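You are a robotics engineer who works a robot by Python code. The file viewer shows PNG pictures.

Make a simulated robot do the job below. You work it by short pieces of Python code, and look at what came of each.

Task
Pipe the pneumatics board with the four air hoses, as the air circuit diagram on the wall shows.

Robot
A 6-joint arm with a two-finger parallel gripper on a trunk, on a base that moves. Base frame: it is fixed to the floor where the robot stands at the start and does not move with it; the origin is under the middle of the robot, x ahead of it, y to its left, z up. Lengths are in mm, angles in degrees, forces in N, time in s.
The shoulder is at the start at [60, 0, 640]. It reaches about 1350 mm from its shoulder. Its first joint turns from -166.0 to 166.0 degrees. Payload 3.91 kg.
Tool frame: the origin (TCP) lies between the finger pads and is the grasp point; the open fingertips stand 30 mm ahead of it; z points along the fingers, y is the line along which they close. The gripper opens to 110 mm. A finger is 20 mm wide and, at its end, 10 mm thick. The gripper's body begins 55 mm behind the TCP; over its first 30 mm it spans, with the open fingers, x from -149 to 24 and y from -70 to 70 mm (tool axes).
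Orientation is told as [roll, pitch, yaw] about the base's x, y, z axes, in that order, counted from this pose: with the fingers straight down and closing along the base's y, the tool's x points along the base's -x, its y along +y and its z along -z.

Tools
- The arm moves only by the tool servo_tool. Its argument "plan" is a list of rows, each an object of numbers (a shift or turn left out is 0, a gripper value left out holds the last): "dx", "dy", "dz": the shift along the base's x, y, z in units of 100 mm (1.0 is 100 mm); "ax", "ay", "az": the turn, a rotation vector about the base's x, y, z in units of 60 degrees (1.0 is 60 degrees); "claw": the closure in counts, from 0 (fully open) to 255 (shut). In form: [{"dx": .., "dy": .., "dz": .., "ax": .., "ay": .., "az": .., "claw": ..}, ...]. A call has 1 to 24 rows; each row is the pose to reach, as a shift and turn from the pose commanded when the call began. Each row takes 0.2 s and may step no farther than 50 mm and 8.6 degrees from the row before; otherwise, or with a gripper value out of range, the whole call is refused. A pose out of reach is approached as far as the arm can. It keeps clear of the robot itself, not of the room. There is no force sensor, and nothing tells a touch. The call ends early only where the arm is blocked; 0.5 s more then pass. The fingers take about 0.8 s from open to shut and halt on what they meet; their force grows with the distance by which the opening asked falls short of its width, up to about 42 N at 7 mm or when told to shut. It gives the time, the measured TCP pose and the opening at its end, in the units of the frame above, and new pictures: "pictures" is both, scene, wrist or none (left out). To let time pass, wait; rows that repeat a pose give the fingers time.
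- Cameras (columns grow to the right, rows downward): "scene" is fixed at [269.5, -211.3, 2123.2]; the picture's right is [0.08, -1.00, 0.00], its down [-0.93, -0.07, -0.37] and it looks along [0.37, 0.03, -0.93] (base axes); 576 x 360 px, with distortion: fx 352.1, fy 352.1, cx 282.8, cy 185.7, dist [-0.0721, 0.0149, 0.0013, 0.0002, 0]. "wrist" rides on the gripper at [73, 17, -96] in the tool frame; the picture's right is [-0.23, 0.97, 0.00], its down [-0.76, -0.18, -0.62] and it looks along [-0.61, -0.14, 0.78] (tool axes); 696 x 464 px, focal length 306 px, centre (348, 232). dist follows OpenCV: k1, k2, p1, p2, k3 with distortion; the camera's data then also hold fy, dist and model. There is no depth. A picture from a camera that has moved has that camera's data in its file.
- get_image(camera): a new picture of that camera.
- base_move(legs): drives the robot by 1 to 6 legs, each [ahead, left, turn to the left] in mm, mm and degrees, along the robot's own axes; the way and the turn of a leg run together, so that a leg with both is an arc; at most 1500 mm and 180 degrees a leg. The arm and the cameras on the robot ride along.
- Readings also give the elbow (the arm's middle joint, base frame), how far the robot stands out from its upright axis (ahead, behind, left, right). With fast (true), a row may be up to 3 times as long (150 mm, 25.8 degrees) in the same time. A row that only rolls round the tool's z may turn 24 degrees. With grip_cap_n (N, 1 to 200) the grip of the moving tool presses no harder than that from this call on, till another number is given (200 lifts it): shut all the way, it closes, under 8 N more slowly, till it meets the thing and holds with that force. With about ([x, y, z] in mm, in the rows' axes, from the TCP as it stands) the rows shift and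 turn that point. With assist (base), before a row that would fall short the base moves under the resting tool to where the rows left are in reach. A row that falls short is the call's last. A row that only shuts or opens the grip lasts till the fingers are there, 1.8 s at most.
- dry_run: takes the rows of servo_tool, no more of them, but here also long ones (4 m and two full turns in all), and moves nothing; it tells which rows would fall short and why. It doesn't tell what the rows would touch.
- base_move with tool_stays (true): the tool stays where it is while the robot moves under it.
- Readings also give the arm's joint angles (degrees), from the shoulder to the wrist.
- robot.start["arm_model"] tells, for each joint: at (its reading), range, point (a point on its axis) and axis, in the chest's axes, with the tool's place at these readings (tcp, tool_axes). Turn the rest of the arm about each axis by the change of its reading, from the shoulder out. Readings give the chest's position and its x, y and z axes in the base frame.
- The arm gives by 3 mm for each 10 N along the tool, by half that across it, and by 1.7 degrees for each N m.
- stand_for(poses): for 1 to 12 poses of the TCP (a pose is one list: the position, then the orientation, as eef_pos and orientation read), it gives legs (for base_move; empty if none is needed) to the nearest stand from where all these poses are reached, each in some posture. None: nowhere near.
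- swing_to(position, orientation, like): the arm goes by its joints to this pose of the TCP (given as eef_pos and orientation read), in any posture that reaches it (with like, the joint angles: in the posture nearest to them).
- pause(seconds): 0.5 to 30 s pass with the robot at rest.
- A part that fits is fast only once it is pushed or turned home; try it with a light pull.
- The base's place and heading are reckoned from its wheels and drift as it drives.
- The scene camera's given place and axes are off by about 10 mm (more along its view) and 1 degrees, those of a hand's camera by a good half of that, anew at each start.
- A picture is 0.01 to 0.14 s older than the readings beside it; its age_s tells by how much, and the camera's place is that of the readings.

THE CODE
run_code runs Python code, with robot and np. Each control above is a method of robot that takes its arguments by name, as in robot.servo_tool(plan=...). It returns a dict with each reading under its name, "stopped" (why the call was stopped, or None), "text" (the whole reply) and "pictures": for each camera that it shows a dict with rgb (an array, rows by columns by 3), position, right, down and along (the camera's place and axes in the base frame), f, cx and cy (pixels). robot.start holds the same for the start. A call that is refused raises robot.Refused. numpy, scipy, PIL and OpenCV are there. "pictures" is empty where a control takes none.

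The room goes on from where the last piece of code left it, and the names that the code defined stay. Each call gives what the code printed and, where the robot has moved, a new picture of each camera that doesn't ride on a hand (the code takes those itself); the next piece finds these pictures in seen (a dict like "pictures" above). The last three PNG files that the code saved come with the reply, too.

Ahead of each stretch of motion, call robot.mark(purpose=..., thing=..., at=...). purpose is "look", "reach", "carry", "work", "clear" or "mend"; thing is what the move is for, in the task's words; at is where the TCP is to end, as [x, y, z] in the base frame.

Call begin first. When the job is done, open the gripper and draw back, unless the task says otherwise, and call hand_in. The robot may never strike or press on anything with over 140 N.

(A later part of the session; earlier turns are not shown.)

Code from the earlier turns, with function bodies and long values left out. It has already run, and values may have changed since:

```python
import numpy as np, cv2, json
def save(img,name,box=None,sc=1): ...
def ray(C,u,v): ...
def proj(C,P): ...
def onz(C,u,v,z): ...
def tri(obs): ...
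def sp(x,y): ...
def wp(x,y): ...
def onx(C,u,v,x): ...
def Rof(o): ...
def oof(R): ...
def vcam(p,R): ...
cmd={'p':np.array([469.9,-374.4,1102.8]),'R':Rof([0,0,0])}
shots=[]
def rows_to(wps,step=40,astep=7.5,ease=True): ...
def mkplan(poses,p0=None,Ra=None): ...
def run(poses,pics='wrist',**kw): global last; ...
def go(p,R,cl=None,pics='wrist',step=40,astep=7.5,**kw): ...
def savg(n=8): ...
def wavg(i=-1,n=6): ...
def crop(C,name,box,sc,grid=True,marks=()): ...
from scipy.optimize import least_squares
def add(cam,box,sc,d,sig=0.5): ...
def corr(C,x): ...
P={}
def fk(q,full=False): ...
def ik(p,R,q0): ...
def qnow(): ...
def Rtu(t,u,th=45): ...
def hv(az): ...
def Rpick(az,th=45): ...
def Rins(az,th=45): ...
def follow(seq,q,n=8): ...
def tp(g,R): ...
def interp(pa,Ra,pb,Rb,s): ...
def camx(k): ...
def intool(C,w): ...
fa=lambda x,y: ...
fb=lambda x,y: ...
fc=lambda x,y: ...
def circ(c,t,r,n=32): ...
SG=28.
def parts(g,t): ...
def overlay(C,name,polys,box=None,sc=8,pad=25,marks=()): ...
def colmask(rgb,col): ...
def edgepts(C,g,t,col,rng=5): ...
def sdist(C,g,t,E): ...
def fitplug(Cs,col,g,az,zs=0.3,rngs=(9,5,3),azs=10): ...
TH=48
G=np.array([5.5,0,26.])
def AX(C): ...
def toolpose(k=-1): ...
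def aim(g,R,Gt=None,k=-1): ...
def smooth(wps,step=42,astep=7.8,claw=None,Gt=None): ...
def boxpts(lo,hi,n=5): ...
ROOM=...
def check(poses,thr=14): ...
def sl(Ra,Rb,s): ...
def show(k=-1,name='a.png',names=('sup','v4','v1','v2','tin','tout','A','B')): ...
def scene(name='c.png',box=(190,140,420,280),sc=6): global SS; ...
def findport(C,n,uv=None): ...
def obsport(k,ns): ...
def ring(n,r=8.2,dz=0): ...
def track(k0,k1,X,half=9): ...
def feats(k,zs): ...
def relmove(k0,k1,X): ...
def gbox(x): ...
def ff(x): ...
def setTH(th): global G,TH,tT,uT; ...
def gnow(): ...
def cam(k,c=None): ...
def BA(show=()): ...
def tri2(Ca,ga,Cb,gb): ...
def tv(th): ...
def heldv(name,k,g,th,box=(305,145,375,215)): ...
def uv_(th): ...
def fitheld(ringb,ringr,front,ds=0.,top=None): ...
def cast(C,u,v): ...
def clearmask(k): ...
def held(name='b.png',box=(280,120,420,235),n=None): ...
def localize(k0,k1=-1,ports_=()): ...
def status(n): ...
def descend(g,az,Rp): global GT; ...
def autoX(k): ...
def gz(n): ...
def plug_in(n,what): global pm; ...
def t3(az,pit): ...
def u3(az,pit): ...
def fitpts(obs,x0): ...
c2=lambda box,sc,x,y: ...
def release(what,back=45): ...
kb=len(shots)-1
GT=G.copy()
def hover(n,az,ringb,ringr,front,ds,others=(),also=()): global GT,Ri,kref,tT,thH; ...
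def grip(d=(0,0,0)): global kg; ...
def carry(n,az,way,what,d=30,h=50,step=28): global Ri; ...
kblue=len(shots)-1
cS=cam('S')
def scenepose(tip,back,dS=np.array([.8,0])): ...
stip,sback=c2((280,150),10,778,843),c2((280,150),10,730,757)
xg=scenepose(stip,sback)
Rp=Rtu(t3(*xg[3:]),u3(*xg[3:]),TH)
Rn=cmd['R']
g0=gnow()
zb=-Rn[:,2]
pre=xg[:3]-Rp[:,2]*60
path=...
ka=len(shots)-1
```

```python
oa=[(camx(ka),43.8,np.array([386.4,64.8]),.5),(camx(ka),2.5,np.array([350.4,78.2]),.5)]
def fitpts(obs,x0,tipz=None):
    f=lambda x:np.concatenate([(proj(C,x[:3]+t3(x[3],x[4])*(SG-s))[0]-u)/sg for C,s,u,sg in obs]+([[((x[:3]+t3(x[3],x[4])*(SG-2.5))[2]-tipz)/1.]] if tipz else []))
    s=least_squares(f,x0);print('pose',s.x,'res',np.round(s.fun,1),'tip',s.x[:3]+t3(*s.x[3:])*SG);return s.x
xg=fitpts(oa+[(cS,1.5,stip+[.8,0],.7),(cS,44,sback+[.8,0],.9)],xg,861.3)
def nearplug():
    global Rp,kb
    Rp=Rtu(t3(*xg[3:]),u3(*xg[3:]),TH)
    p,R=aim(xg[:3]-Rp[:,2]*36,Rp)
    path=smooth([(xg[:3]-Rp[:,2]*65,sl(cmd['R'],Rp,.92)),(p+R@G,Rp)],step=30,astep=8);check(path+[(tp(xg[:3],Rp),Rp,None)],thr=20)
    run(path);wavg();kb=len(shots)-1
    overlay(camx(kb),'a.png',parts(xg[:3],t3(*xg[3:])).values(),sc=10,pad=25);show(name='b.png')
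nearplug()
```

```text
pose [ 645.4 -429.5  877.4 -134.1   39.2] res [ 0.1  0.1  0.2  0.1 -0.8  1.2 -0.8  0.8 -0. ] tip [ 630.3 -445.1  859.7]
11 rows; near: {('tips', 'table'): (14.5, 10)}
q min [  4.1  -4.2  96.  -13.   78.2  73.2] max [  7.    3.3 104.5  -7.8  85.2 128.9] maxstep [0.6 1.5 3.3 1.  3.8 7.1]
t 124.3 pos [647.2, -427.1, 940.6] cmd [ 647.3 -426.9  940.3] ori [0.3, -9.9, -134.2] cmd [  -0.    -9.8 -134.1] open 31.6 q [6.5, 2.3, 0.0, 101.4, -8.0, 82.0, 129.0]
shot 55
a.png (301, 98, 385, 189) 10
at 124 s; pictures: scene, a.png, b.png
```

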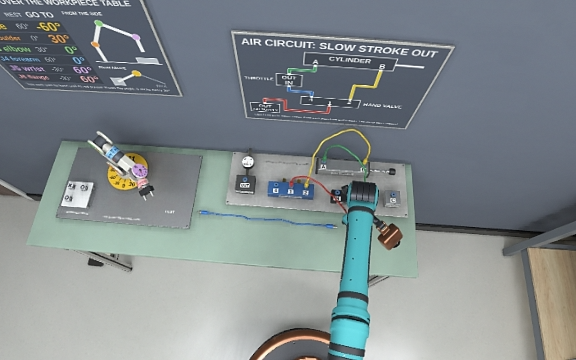

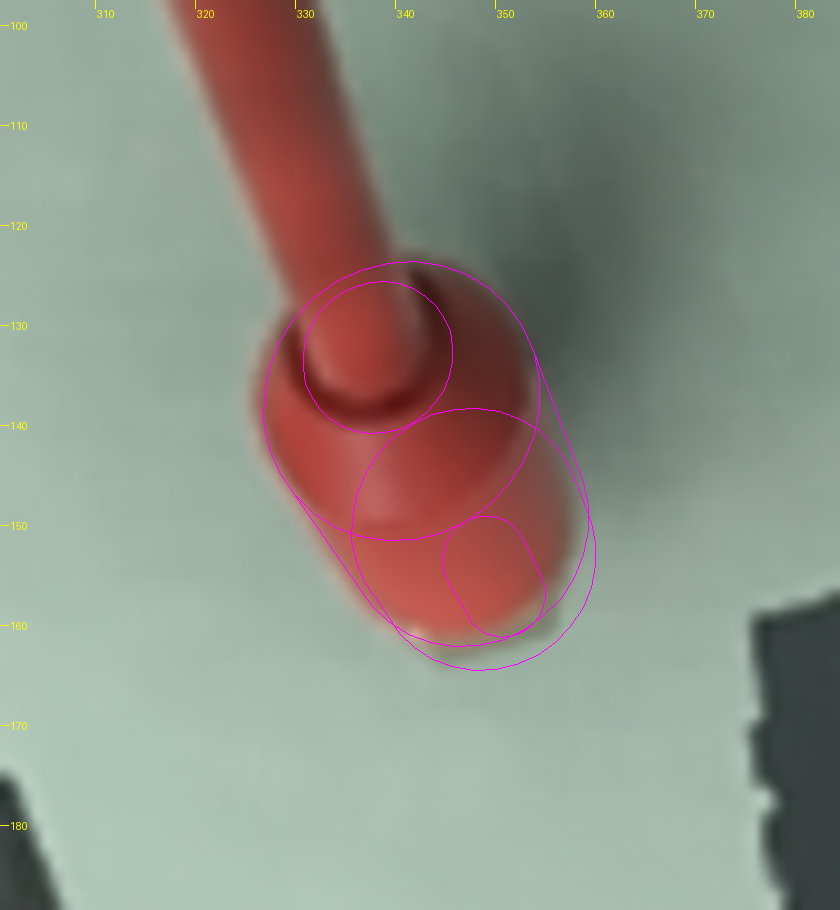

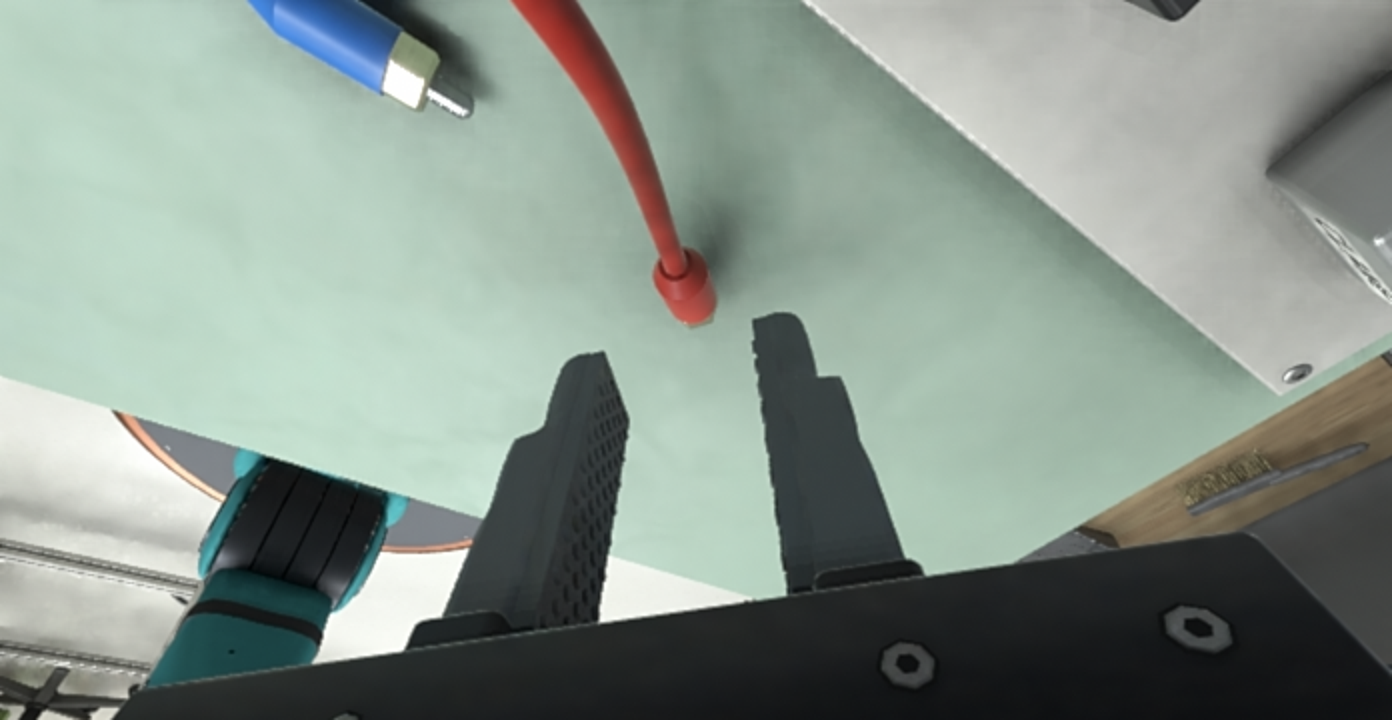

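```python
def closein(ring_c,front_c,tipz=861.3):
    global xg,Rp,GT
    xg=fitpts([o[:3]+(1.,) for o in oa]+[(camx(kb),43.8,np.array(ring_c),.3),(camx(kb),17,np.array(front_c),.4)],xg,tipz)
    tg=t3(*xg[3:]);Rp=Rtu(tg,u3(*xg[3:]),TH);gt=xg[:3]-u3(*xg[3:])*.5
    p,R=aim(gt,Rp)
    run(rows_to([(p-R[:,2]*8,R,None),(p,R,None)],step=15));wavg();GT=G.copy();pp,RR=toolpose();print('G at',pp+RR@G,gt);held('a.png')
closein((337.1,131.9),(346.3,149.2))
```

```text
pose [ 645.4 -428.9  877.2 -133.9   38.6] res [ 0.3 -1.2  0.1 -0.5  0.2  0.2  0.2  0.2 -0.1] tip [ 630.3 -444.7  859.7]
t 125.4 pos [644.1, -429.8, 904.6] cmd [ 645.2 -430.7  903.5] ori [0.5, -10.6, -134.2] cmd [   0.   -10.4 -133.9] open 31.6 q [6.7, 2.9, 0.0, 104.6, -8.8, 78.6, 129.5]
shot 56
G at [ 647.2 -429.1  877.3] [ 645.7 -428.7  876.8]
a.png (280, 120, 420, 235) 8
at 125 s; pictures: scene, a.png
```

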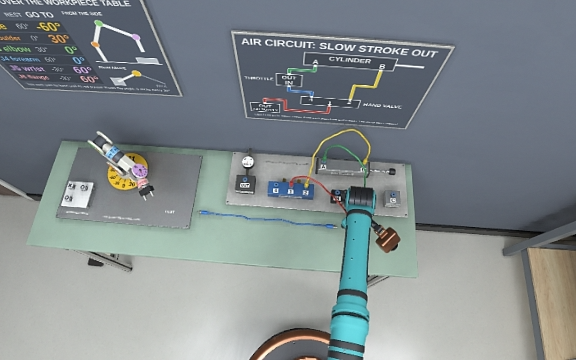

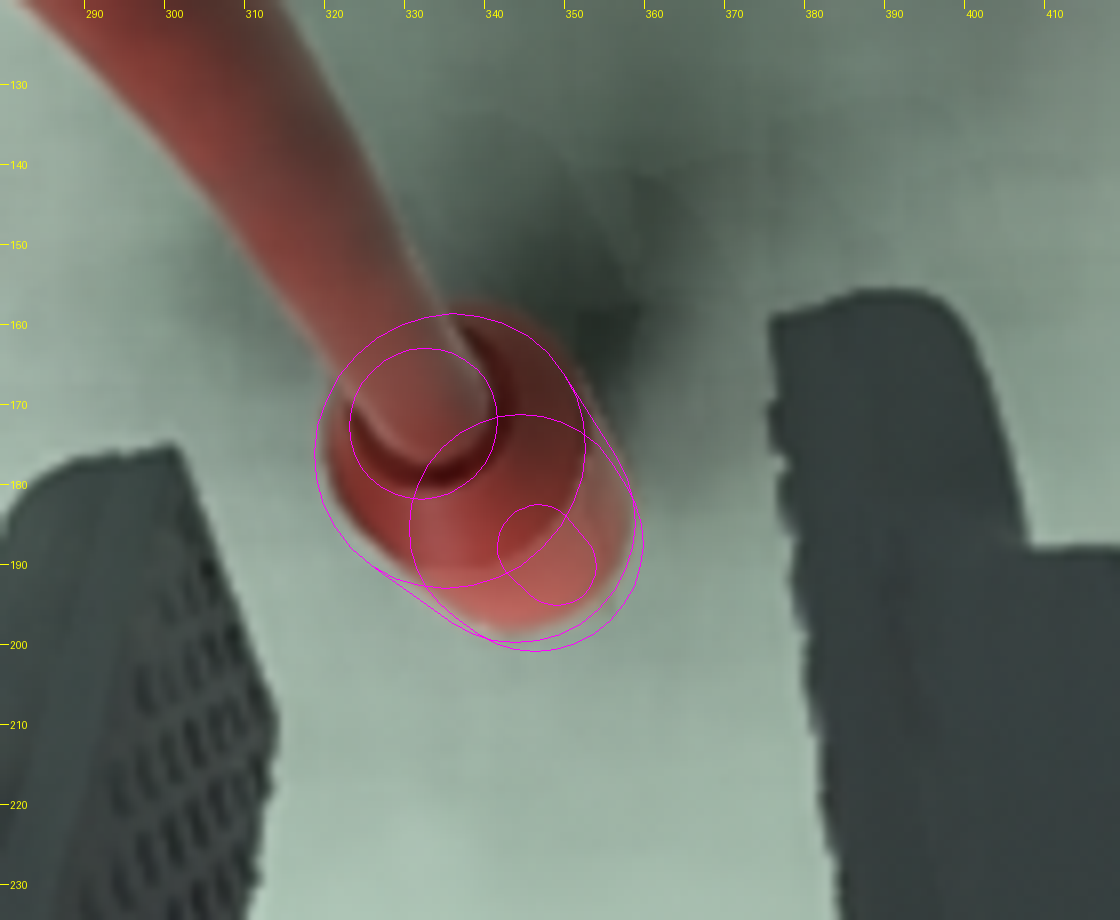

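```python
grip(cmd['R'][:,2]*1.5);g0=gnow()
carry('sup',-142,[(g0+[-8,15,45],.15),((600,-300,960),.6),((600,-150,975),.9),((670,-55,978),1.)],'red air hose to air supply port OUT',step=32)
```

```text
t 126.1 pos [643.9, -431.3, 903.3] cmd [ 645.  -430.9  902. ] ori [0.5, -10.6, -134.2] cmd [   0.   -10.4 -133.9] open 12.4 q [6.7, 3.0, 0.0, 104.7, -8.7, 78.5, 129.5]
shot 57
19 rows; near: {('tips', 'supply'): (13.9, 18), ('tips', 'psup'): (3.9, 18)}
q min [-20.2 -14.4 101.3  -6.7  35.2 127.5] max [  7.8   5.7 116.2  21.   78.5 150.9] maxstep [3.5 3.5 2.9 5.1 4.2 3.3]
every row is in reach
t 130.8 pos [743.0, -47.7, 987.2] cmd [743.9 -48.  985.5] ori [0.4, 40.6, -142.0] cmd [   0.   41. -142.] open 12.4 q [-19.3, 2.0, 0.0, 101.9, 19.4, 38.3, 150.1]
shot 58
b.png (305, 145, 375, 215) 13
at 132 s; pictures: scene, a.png, b.png, c.png
```

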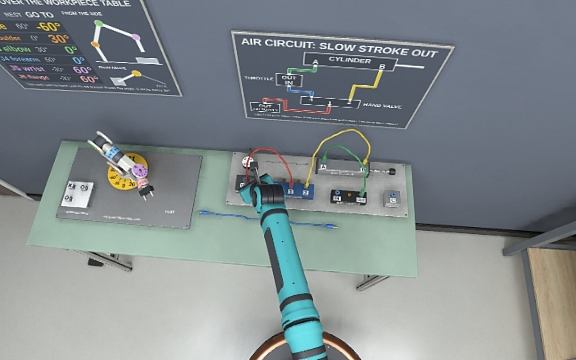

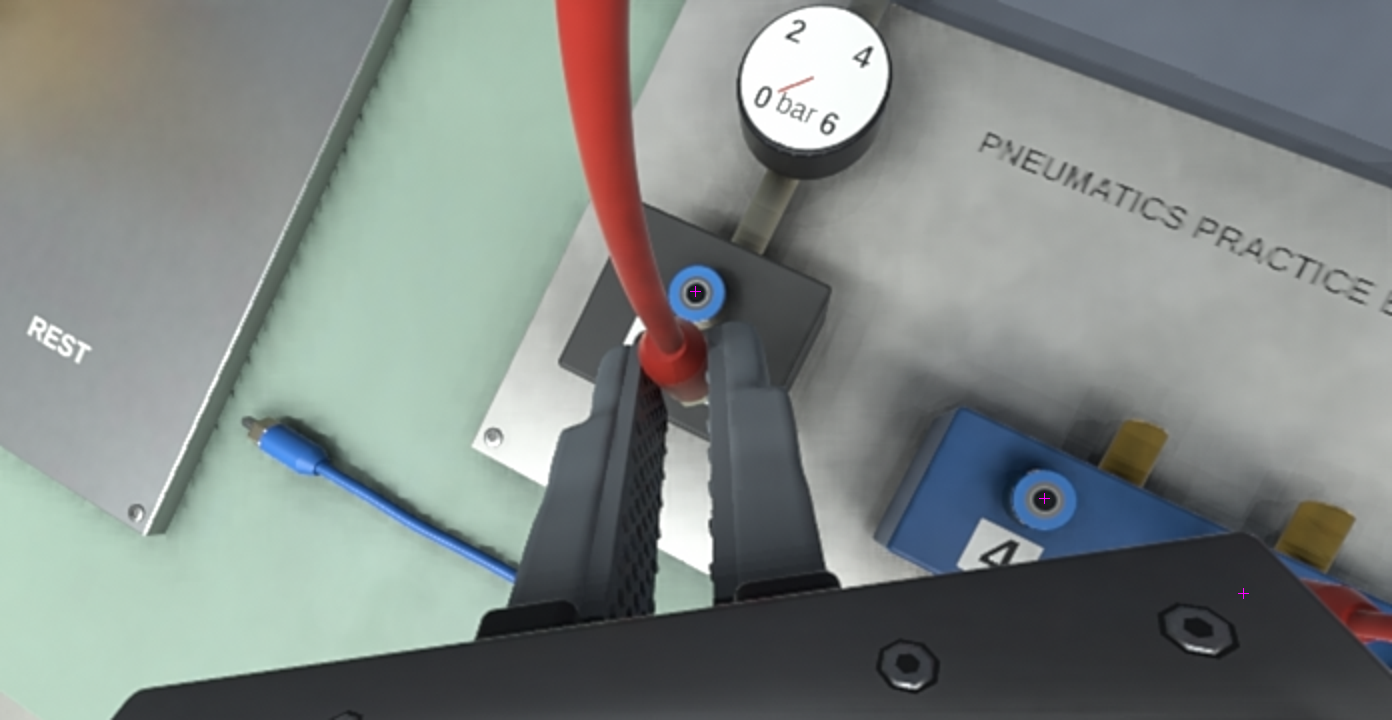

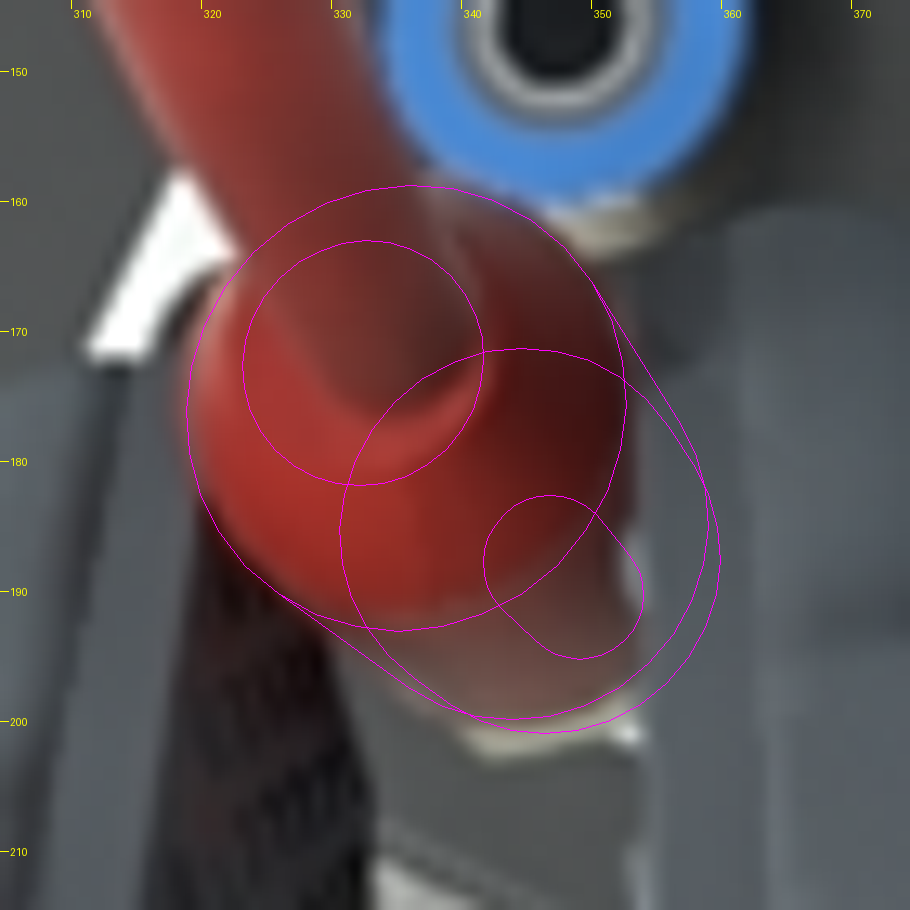

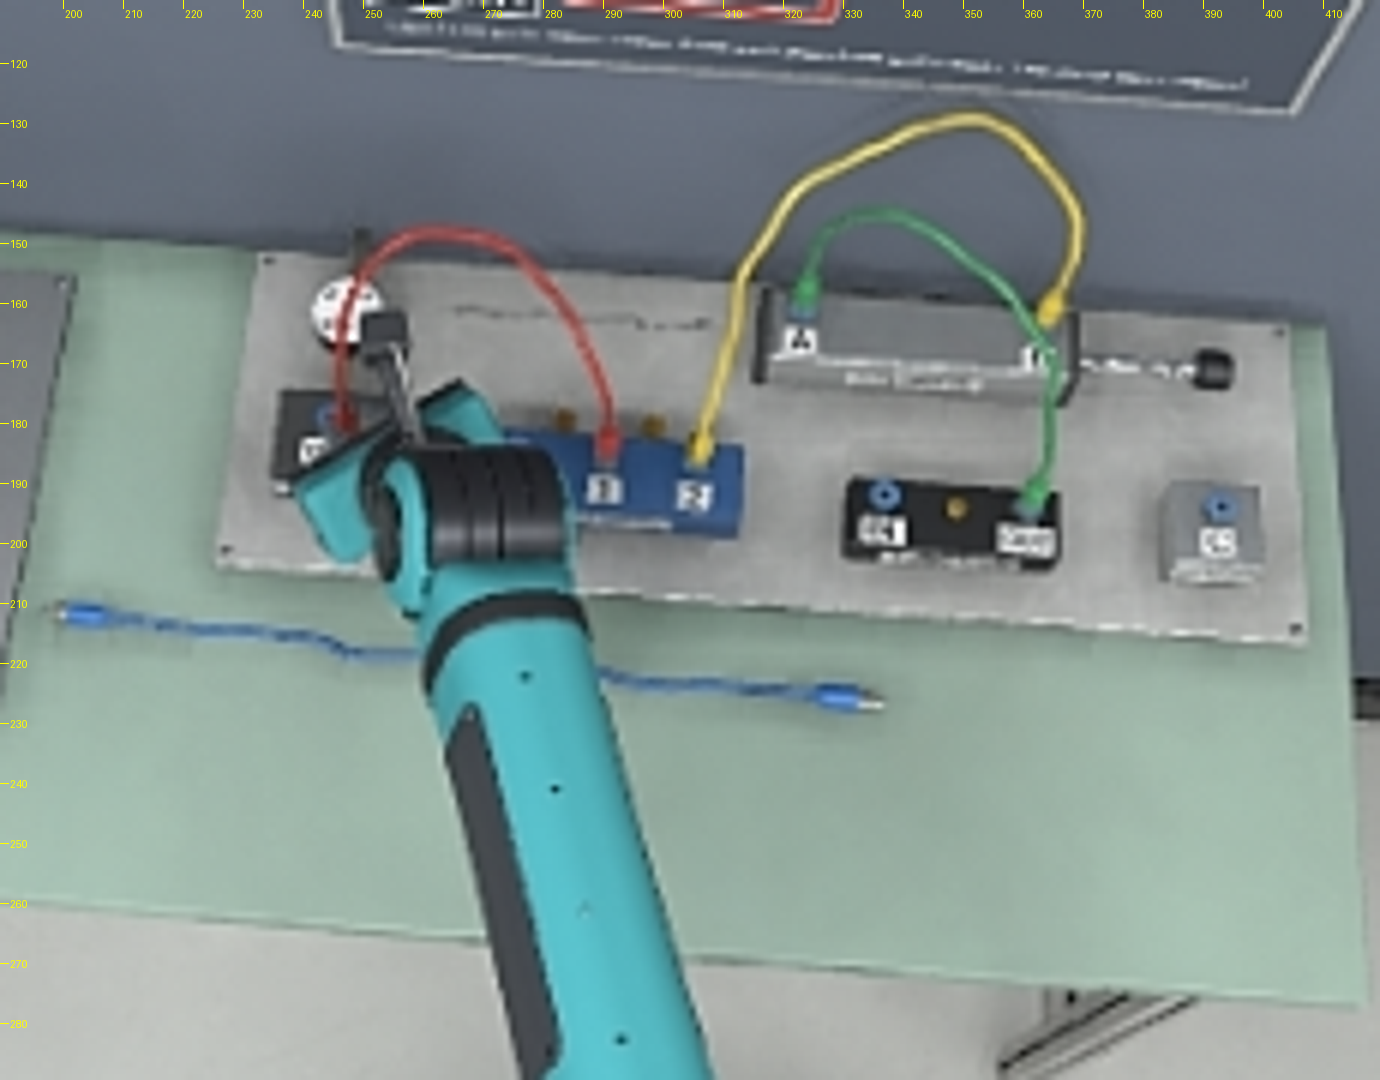

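```python
hover('sup',-142,181.4,342.8,200.5,1.2,also=['v4'])
```

```text
sup pred [347.3 145.1] found [347.56, 146.19] dia mm [6.  6.1]
v4 pred [522.  248.8] found [521.98, 249.59] dia mm [6.2 6.6]
sup [785.6 -15.2 920.6] +- [0.8 0.7 0.9] [(2, 0.1), ('S', 0.4), (14, 0.1), (15, 0.1), (58, 0.0)]
rms 0.51 W [3.37, 0.29, 6.82, -0.14, -0.44, -0.17] B [1.98, -0.12, 0.11] last [-0.05, -0.21, -0.09, 0.03, -0.0, -0.0]
held du,th,dy [-0.08, 47.79, 0.0]
5 rows; near: {('tips', 'supply'): (14.0, 4), ('tips', 'psup'): (3.9, 4)}
q min [-19.7   2.8 100.8  20.8  33.4 146.6] max [-19.1   5.3 102.2  23.1  37.7 148.7] maxstep [0.2 0.9 1.4 1.  1.6 1.2]
t 135.9 pos [765.5, -30.4, 972.6] cmd [768.1 -30.2 970.2] ori [0.2, 42.4, -142.1] cmd [   0.    42.6 -142. ] open 12.4 q [-19.9, 4.5, 0.0, 101.0, 21.0, 35.2, 148.9]
shot 59
G rel port: cam [-0.3 -2.2 32.9] eef [-1.5 -0.6 35.3] cmd [-0.4 -1.6 33. ] axis [-0.003, -0.006, -1.0]
localize 56 pts, median 0.07 shift [-0.99, -0.2, -1.07, -0.01, -0.07, -0.06]
G rel port: cam [-0.7 -1.2 34.1] eef [-1.5 -0.6 35.3] cmd [-0.4 -1.6 33. ] axis [-0.003, -0.005, -1.0]
b.png (280, 120, 420, 235) 8
at 136 s; pictures: scene, b.png, c.png
```

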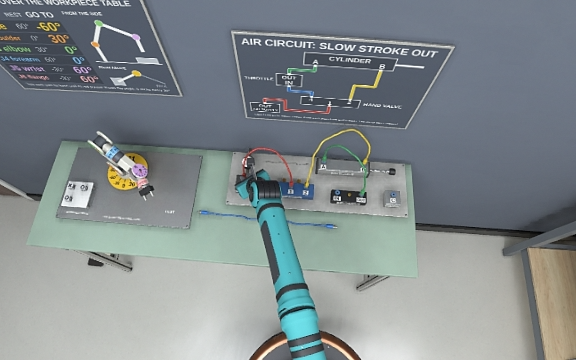

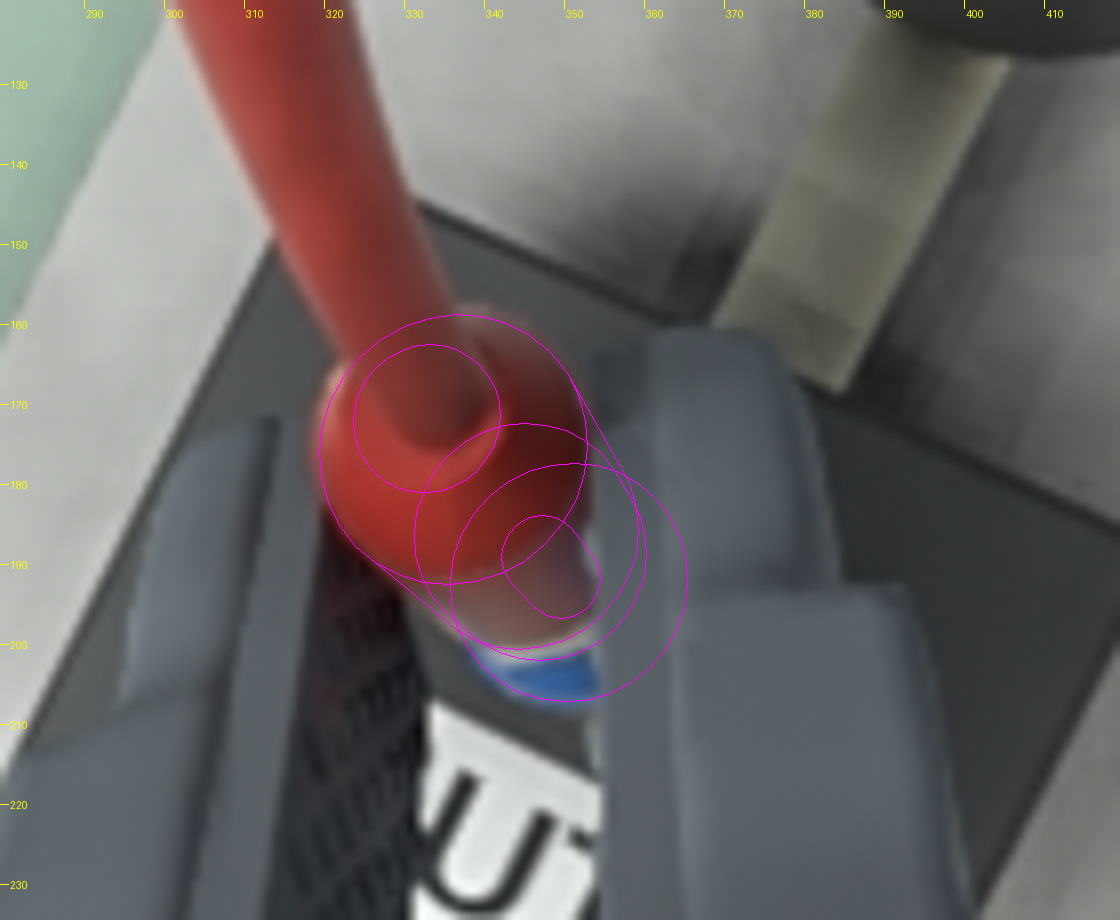

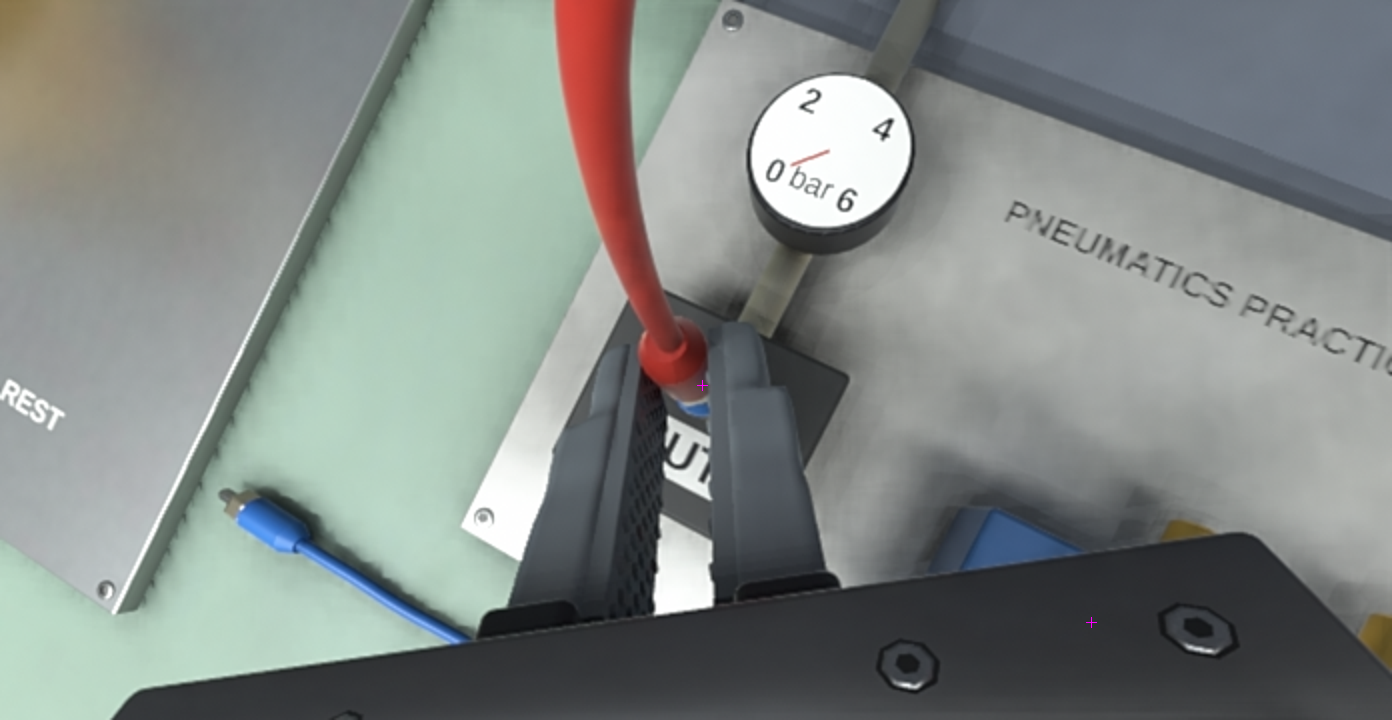

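```python
print(plug_in('sup','red plug, push home in air supply port OUT'))
C=camx(kblue);gb,ab=fitplug([C],'b',onz(C,648,98,865.3),-90)
```

```text
t 140.7 pos [767.5, -28.5, 961.6] cmd [768.8 -29.  955.6] ori [0.3, 42.9, -142.1] cmd [   0.    42.6 -142. ] open 12.4 q [-20.0, 4.8, 0.0, 102.0, 21.9, 33.5, 148.0]
shot 60
G rel port: cam [ 0.2 -0.5 23.8] eef [ 0.6  1.3 24.5] cmd [ 0.3 -0.4 18.4] axis [0.006, 0.001, -1.0]
a.png (280, 120, 420, 235) 8
t 141.7 pos [767.1, -29.2, 954.4] cmd [768.8 -29.  945.6] ori [0.4, 43.5, -142.2] cmd [   0.    42.6 -142. ] open 12.4 q [-19.9, 4.8, 0.0, 102.7, 23.0, 32.3, 146.9]
shot 61
G rel port: cam [ 1.2 -0.1 17. ] eef [ 0.4  0.7 17.5] cmd [ 0.3 -0.4  8.4] axis [0.017, 0.005, -1.0]
60 61 G moved [-0.23, -0.1, -5.66] rot [0.51, -0.05, -0.06] res 0.93
t 142.4 pos [767.0, -29.3, 954.3] cmd [768.8 -29.  943.6] ori [0.4, 43.9, -142.1] cmd [   0.    42.6 -142. ] open 12.4 q [-19.9, 4.8, 0.0, 102.9, 23.3, 32.0, 146.5]
shot 62
61 62 G moved [-0.02, -0.06, -0.02] rot [0.17, -0.05, -0.03] res 0.23
G rel port: cam [ 1.2 -0.2 17. ] eef [ 0.4  0.7 17.6] cmd [ 0.3 -0.4  6.4] axis [0.019, 0.006, -1.0]
b.png (280, 120, 420, 235) 8
home at 17.28924799641561
t 143.3 pos [766.6, -29.1, 955.0] cmd [768.8 -29.  956.4] ori [0.2, 42.3, -142.1] cmd [   0.    42.6 -142. ] open 12.4 q [-20.0, 5.0, 0.0, 102.1, 21.5, 33.8, 148.3]
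shot 63
62 63 G moved [0.44, 0.24, 0.1] rot [-1.34, 0.13, 0.19] res 1.29
G rel port: cam [-1.3  1.1 17.8] eef [-0.5  0.7 17.6] cmd [ 0.3 -0.4 19.2] axis [-0.007, -0.01, -1.0]
True
plug [653.82, -339.41, 865.23, -91.08, 0.4] [78] rms px 0.24
at 143 s; pictures: scene, a.png, b.png
```

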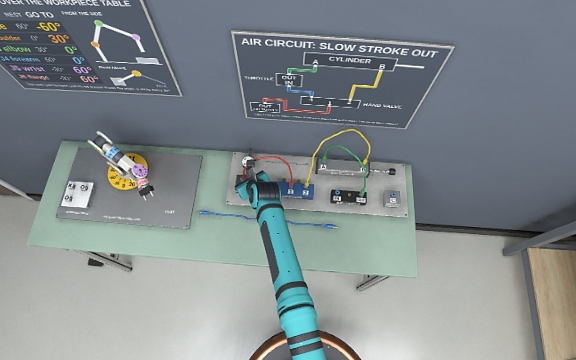

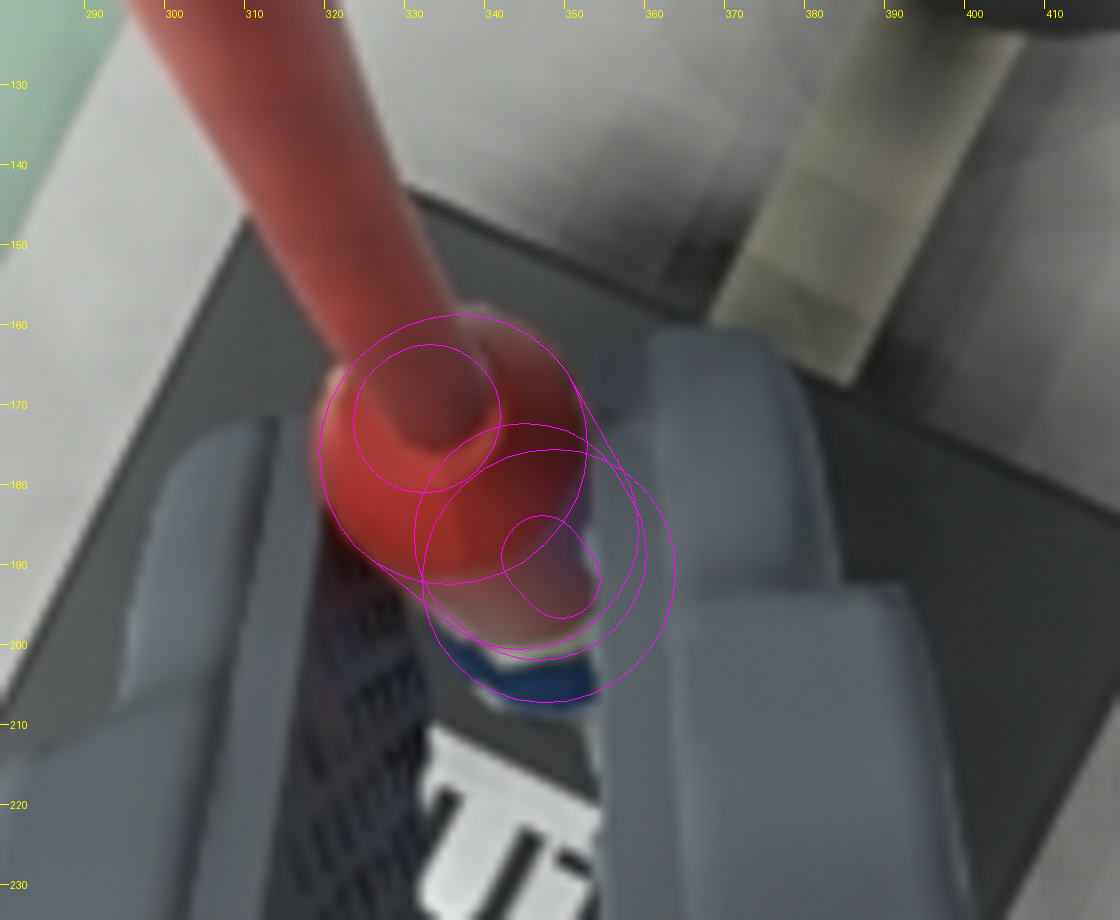

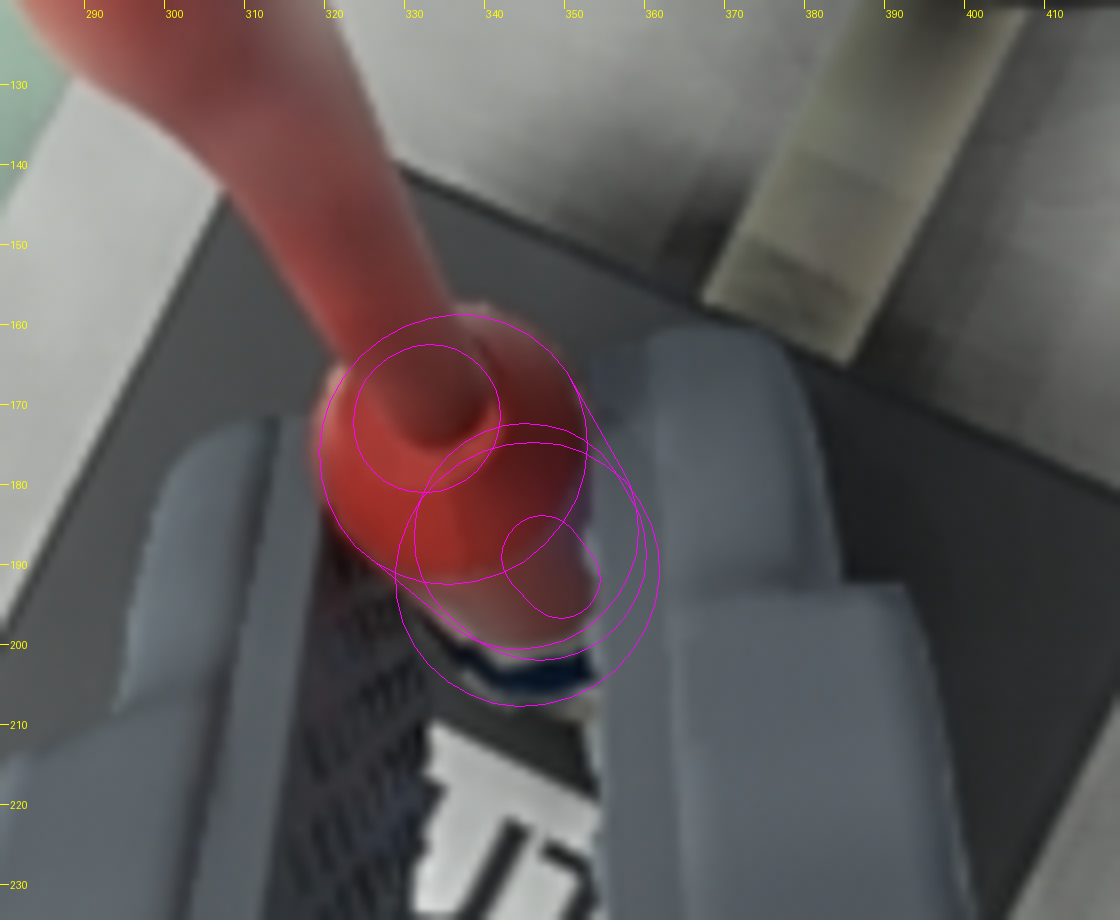

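```python
ROOM['plugsup']=(P['sup']-[7,7,0],P['sup']+[7,7,36])
setTH(48)
release('red plug in air supply port OUT')
Rn=cmd['R'];g0=gnow();Rp=Rpick(ab,TH)
p,R=aim(gb-hv(ab)*12+[0,0,34],Rp)
path=smooth([(g0+hv(-142)*45+[0,0,14],Rn),((675,-105,985),sl(Rn,Rp,.12)),((635,-260,965),sl(Rn,Rp,.75)),(p+R@G,Rp)],astep=8.2);check(path+[(tp(gb,Rp),Rp,None)],thr=28)
run(path[:3],pics='none')
robot.mark(purpose='reach',thing='blue air hose, right plug',at=tp(gb,Rp).tolist())
run(path[3:]);wavg();Cn=camx(len(shots)-1)
g1,a1=fitplug([Cn],'b',gb,ab,rngs=(12,6,3));print(tri2(C,gb,Cn,g1))
overlay(Cn,'b.png',parts(g1,hv(a1)).values(),sc=8,pad=30);show();scene(box=(190,110,420,280))
```

```text
t 144.2 pos [766.2, -28.7, 954.6] cmd [768.8 -29.  953.4] ori [0.2, 42.5, -142.1] cmd [   0.    42.6 -142. ] open 31.6 q [-20.0, 4.9, 0.0, 102.2, 21.8, 33.5, 148.1]
17 rows; near: {('fing', 'plugsup'): (21.3, 0), ('tips', 'supply'): (20.1, 0), ('tips', 'psup'): (18.9, 0), ('tips', 'plugsup'): (3.6, 0), ('body', 'valve'): (22.8, 16), ('cam', 'table'): (17.8, 16), ('cam', 'board'): (15.1, 16), ('fing', 'table'): (17.7, 16), ('fing', 'board'): (22.8, 16), ('tips', 'table'): (0.9, 16)}
q min [-19.2  -5.5 100.2 -46.   33.9 117.7] max [-14.9   5.9 110.3  23.4  87.3 146.1] maxstep [1.1 3.4 2.8 6.1 6.8 3.2]
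t 145.4 pos [692.2, -86.3, 989.0] cmd [693.1 -85.5 988.3] ori [2.6, 37.8, -138.4] cmd [   2.7   37.8 -138. ] open 31.6 q [-17.5, -3.3, 0.0, 106.6, 18.3, 41.8, 146.7]
t 148.7 pos [655.7, -312.1, 919.8] cmd [ 656.  -313.3  919.1] ori [0.3, -47.7, -91.2] cmd [  0.  -48.  -91.1] open 31.6 q [-16.0, 4.8, 0.0, 107.7, -45.4, 86.4, 117.9]
shot 64
plug [653.08, -341.35, 865.29, -91.86, 0.89] [61] rms px 0.52
(array([ 653.9, -338.4,  866.6]), [0.3, 0.3])
b.png (279, 70, 377, 178) 8
at 149 s; pictures: scene, b.png, a.png, c.png
```

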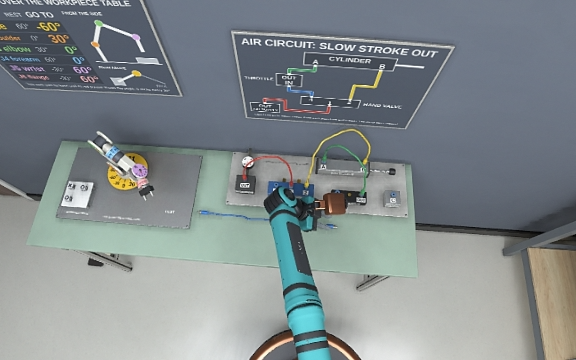

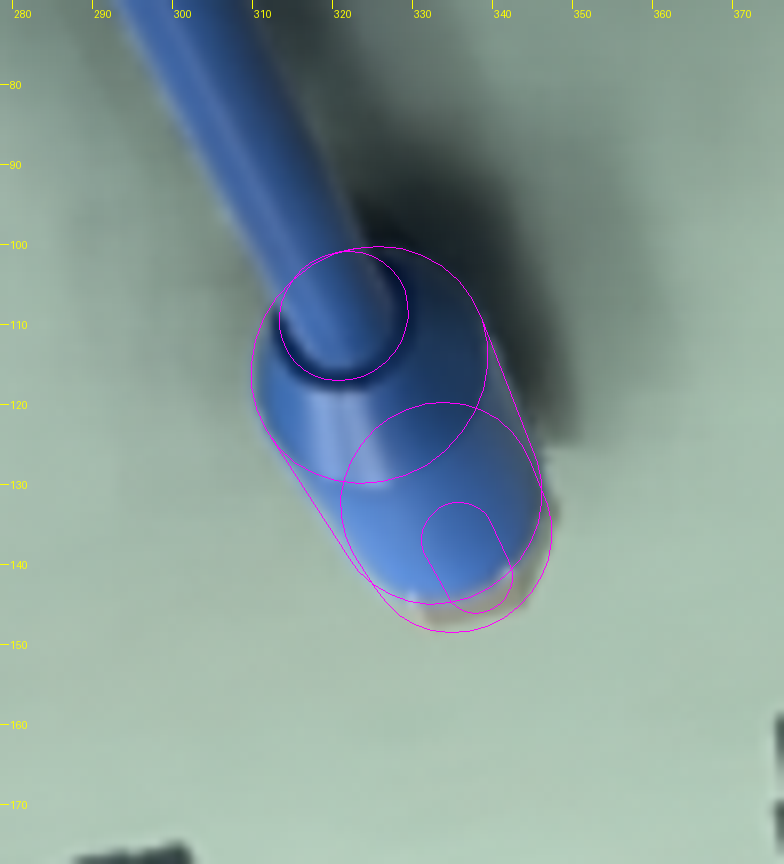

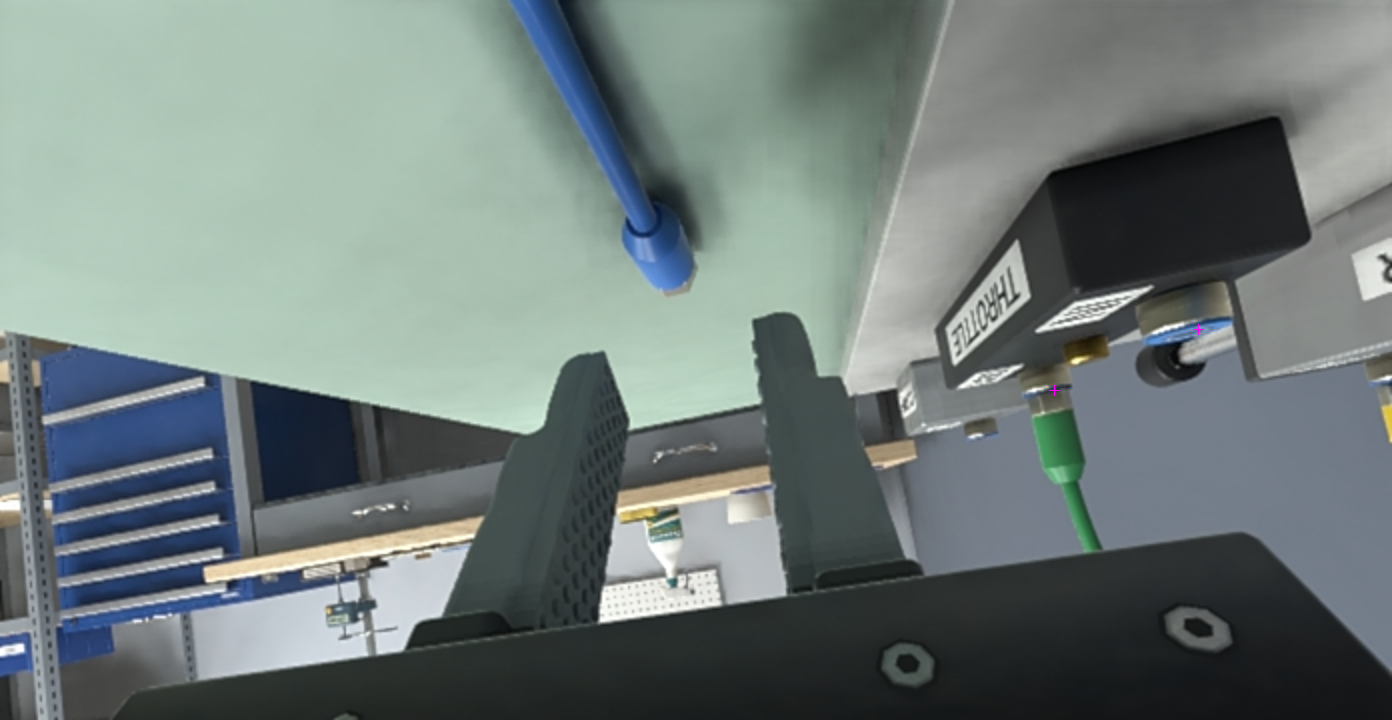

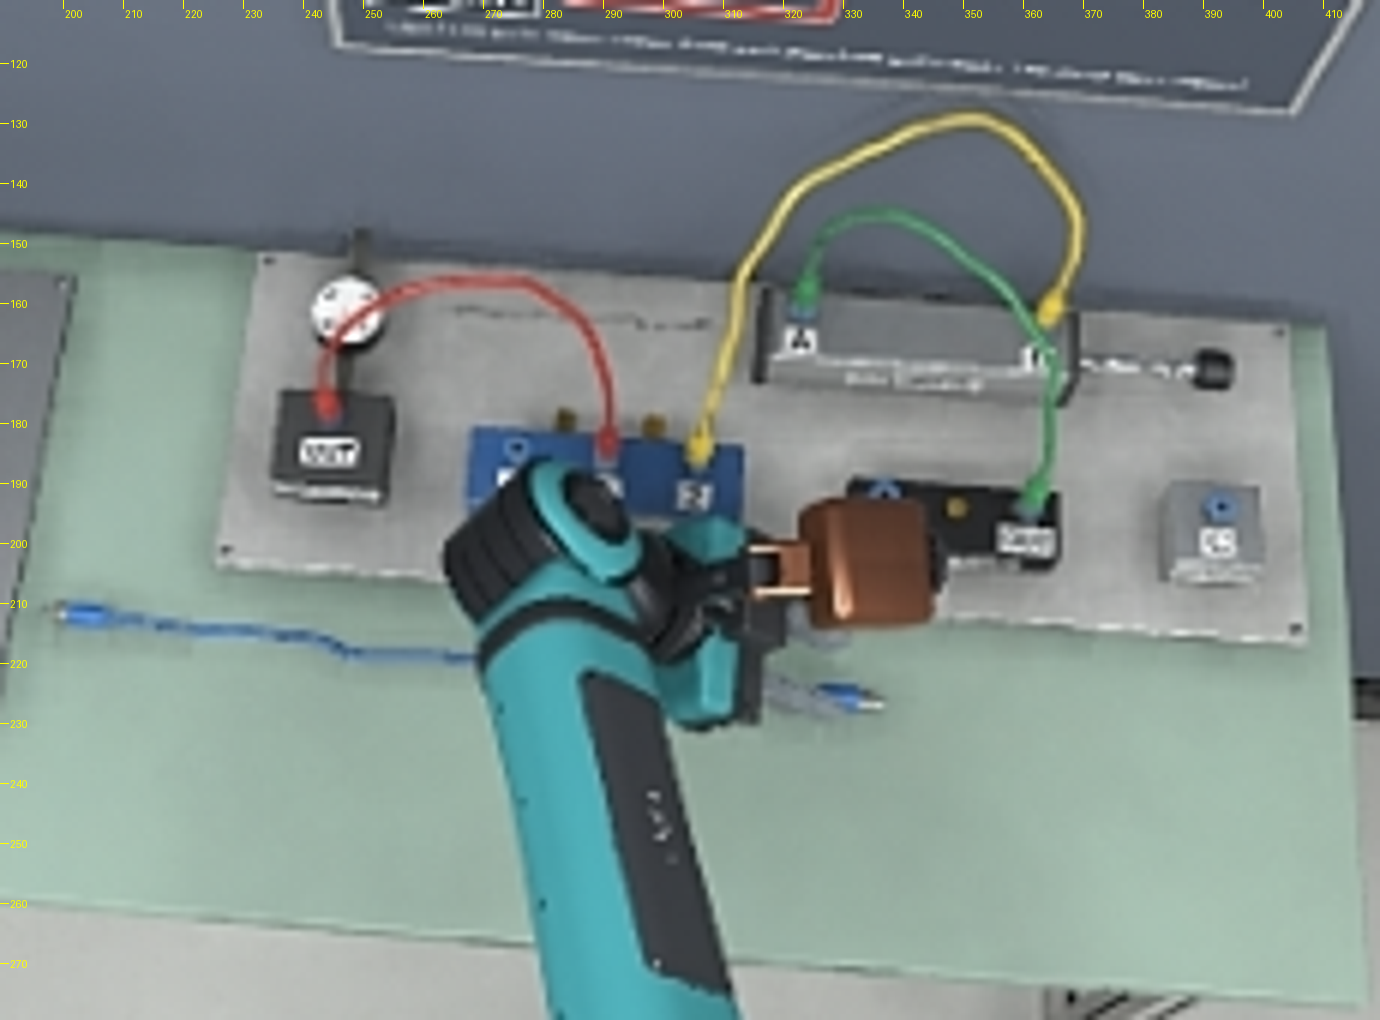

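```python
g1=onz(Cn,*proj(Cn,g1)[0],865.9);print(g1)
descend(g1+[0,0,0.3],ab,Rp)
```

```text
[ 653.3 -340.   865.9]
t 149.8 pos [651.2, -325.8, 889.2] cmd [ 653.2 -326.5  887.7] ori [0.2, -47.7, -91.2] cmd [  0.  -48.  -91.1] open 31.6 q [-14.8, 5.2, 0.0, 110.7, -46.0, 83.3, 119.5]
shot 65
G at [ 652.7 -341.3  867.2] target [ 653.3 -340.   866.2]
a.png (280, 120, 420, 235) 8
at 150 s; pictures: scene, a.png
```

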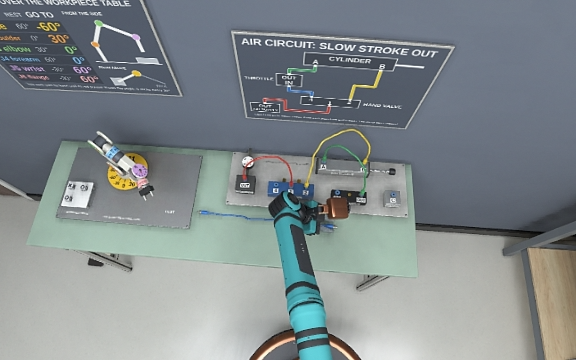

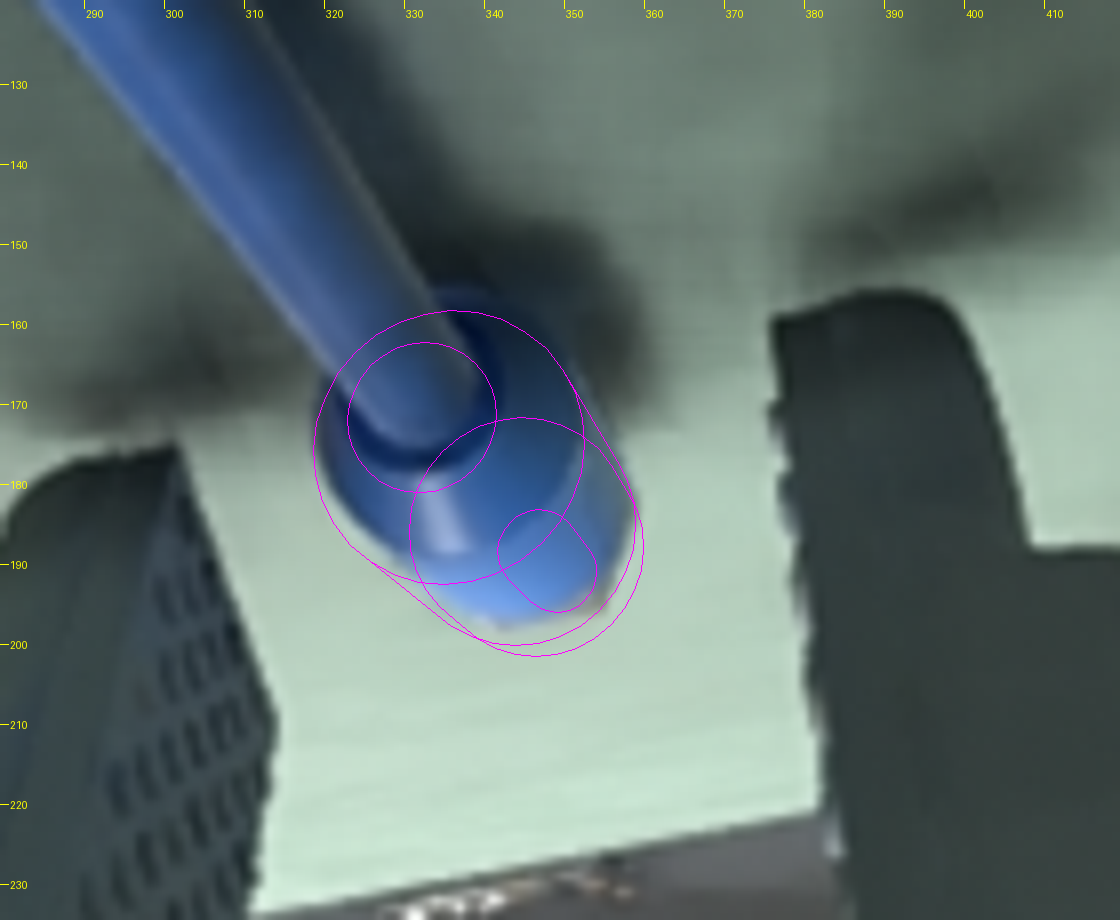

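```python
grip(np.array([0,0,-1.2]));g0=gnow()
carry('tin',-158,[(g0+[-14,-25,28],.08),((610,-415,925),.42),((665,-405,958),.85)],'blue air hose to throttle port IN')
```

```text
t 150.4 pos [650.7, -326.0, 886.4] cmd [ 653.2 -326.5  886.5] ori [0.2, -47.9, -91.1] cmd [  0.  -48.  -91.1] open 12.0 q [-14.8, 5.2, 0.0, 110.8, -46.0, 83.2, 119.6]
shot 66
19 rows; near: {('tips', 'table'): (9.6, 0), ('tips', 'thr'): (13.8, 18), ('tips', 'ptin'): (3.8, 18)}
q min [-13.6  -8.4 109.7 -44.7  37.8 119.1] max [ 13.2   4.6 111.3  34.2  82.6 128.4] maxstep [2.7 3.3 0.6 5.7 3.7 1.2]
every row is in reach
t 155.0 pos [722.8, -379.0, 973.9] cmd [ 722.8 -377.9  972.5] ori [0.4, 41.7, -158.1] cmd [   0.   42. -158.] open 11.9 q [10.3, -4.0, 0.0, 109.9, 32.0, 41.5, 129.7]
shot 67
b.png (305, 145, 375, 215) 13
at 156 s; pictures: scene, a.png, b.png, c.png
```

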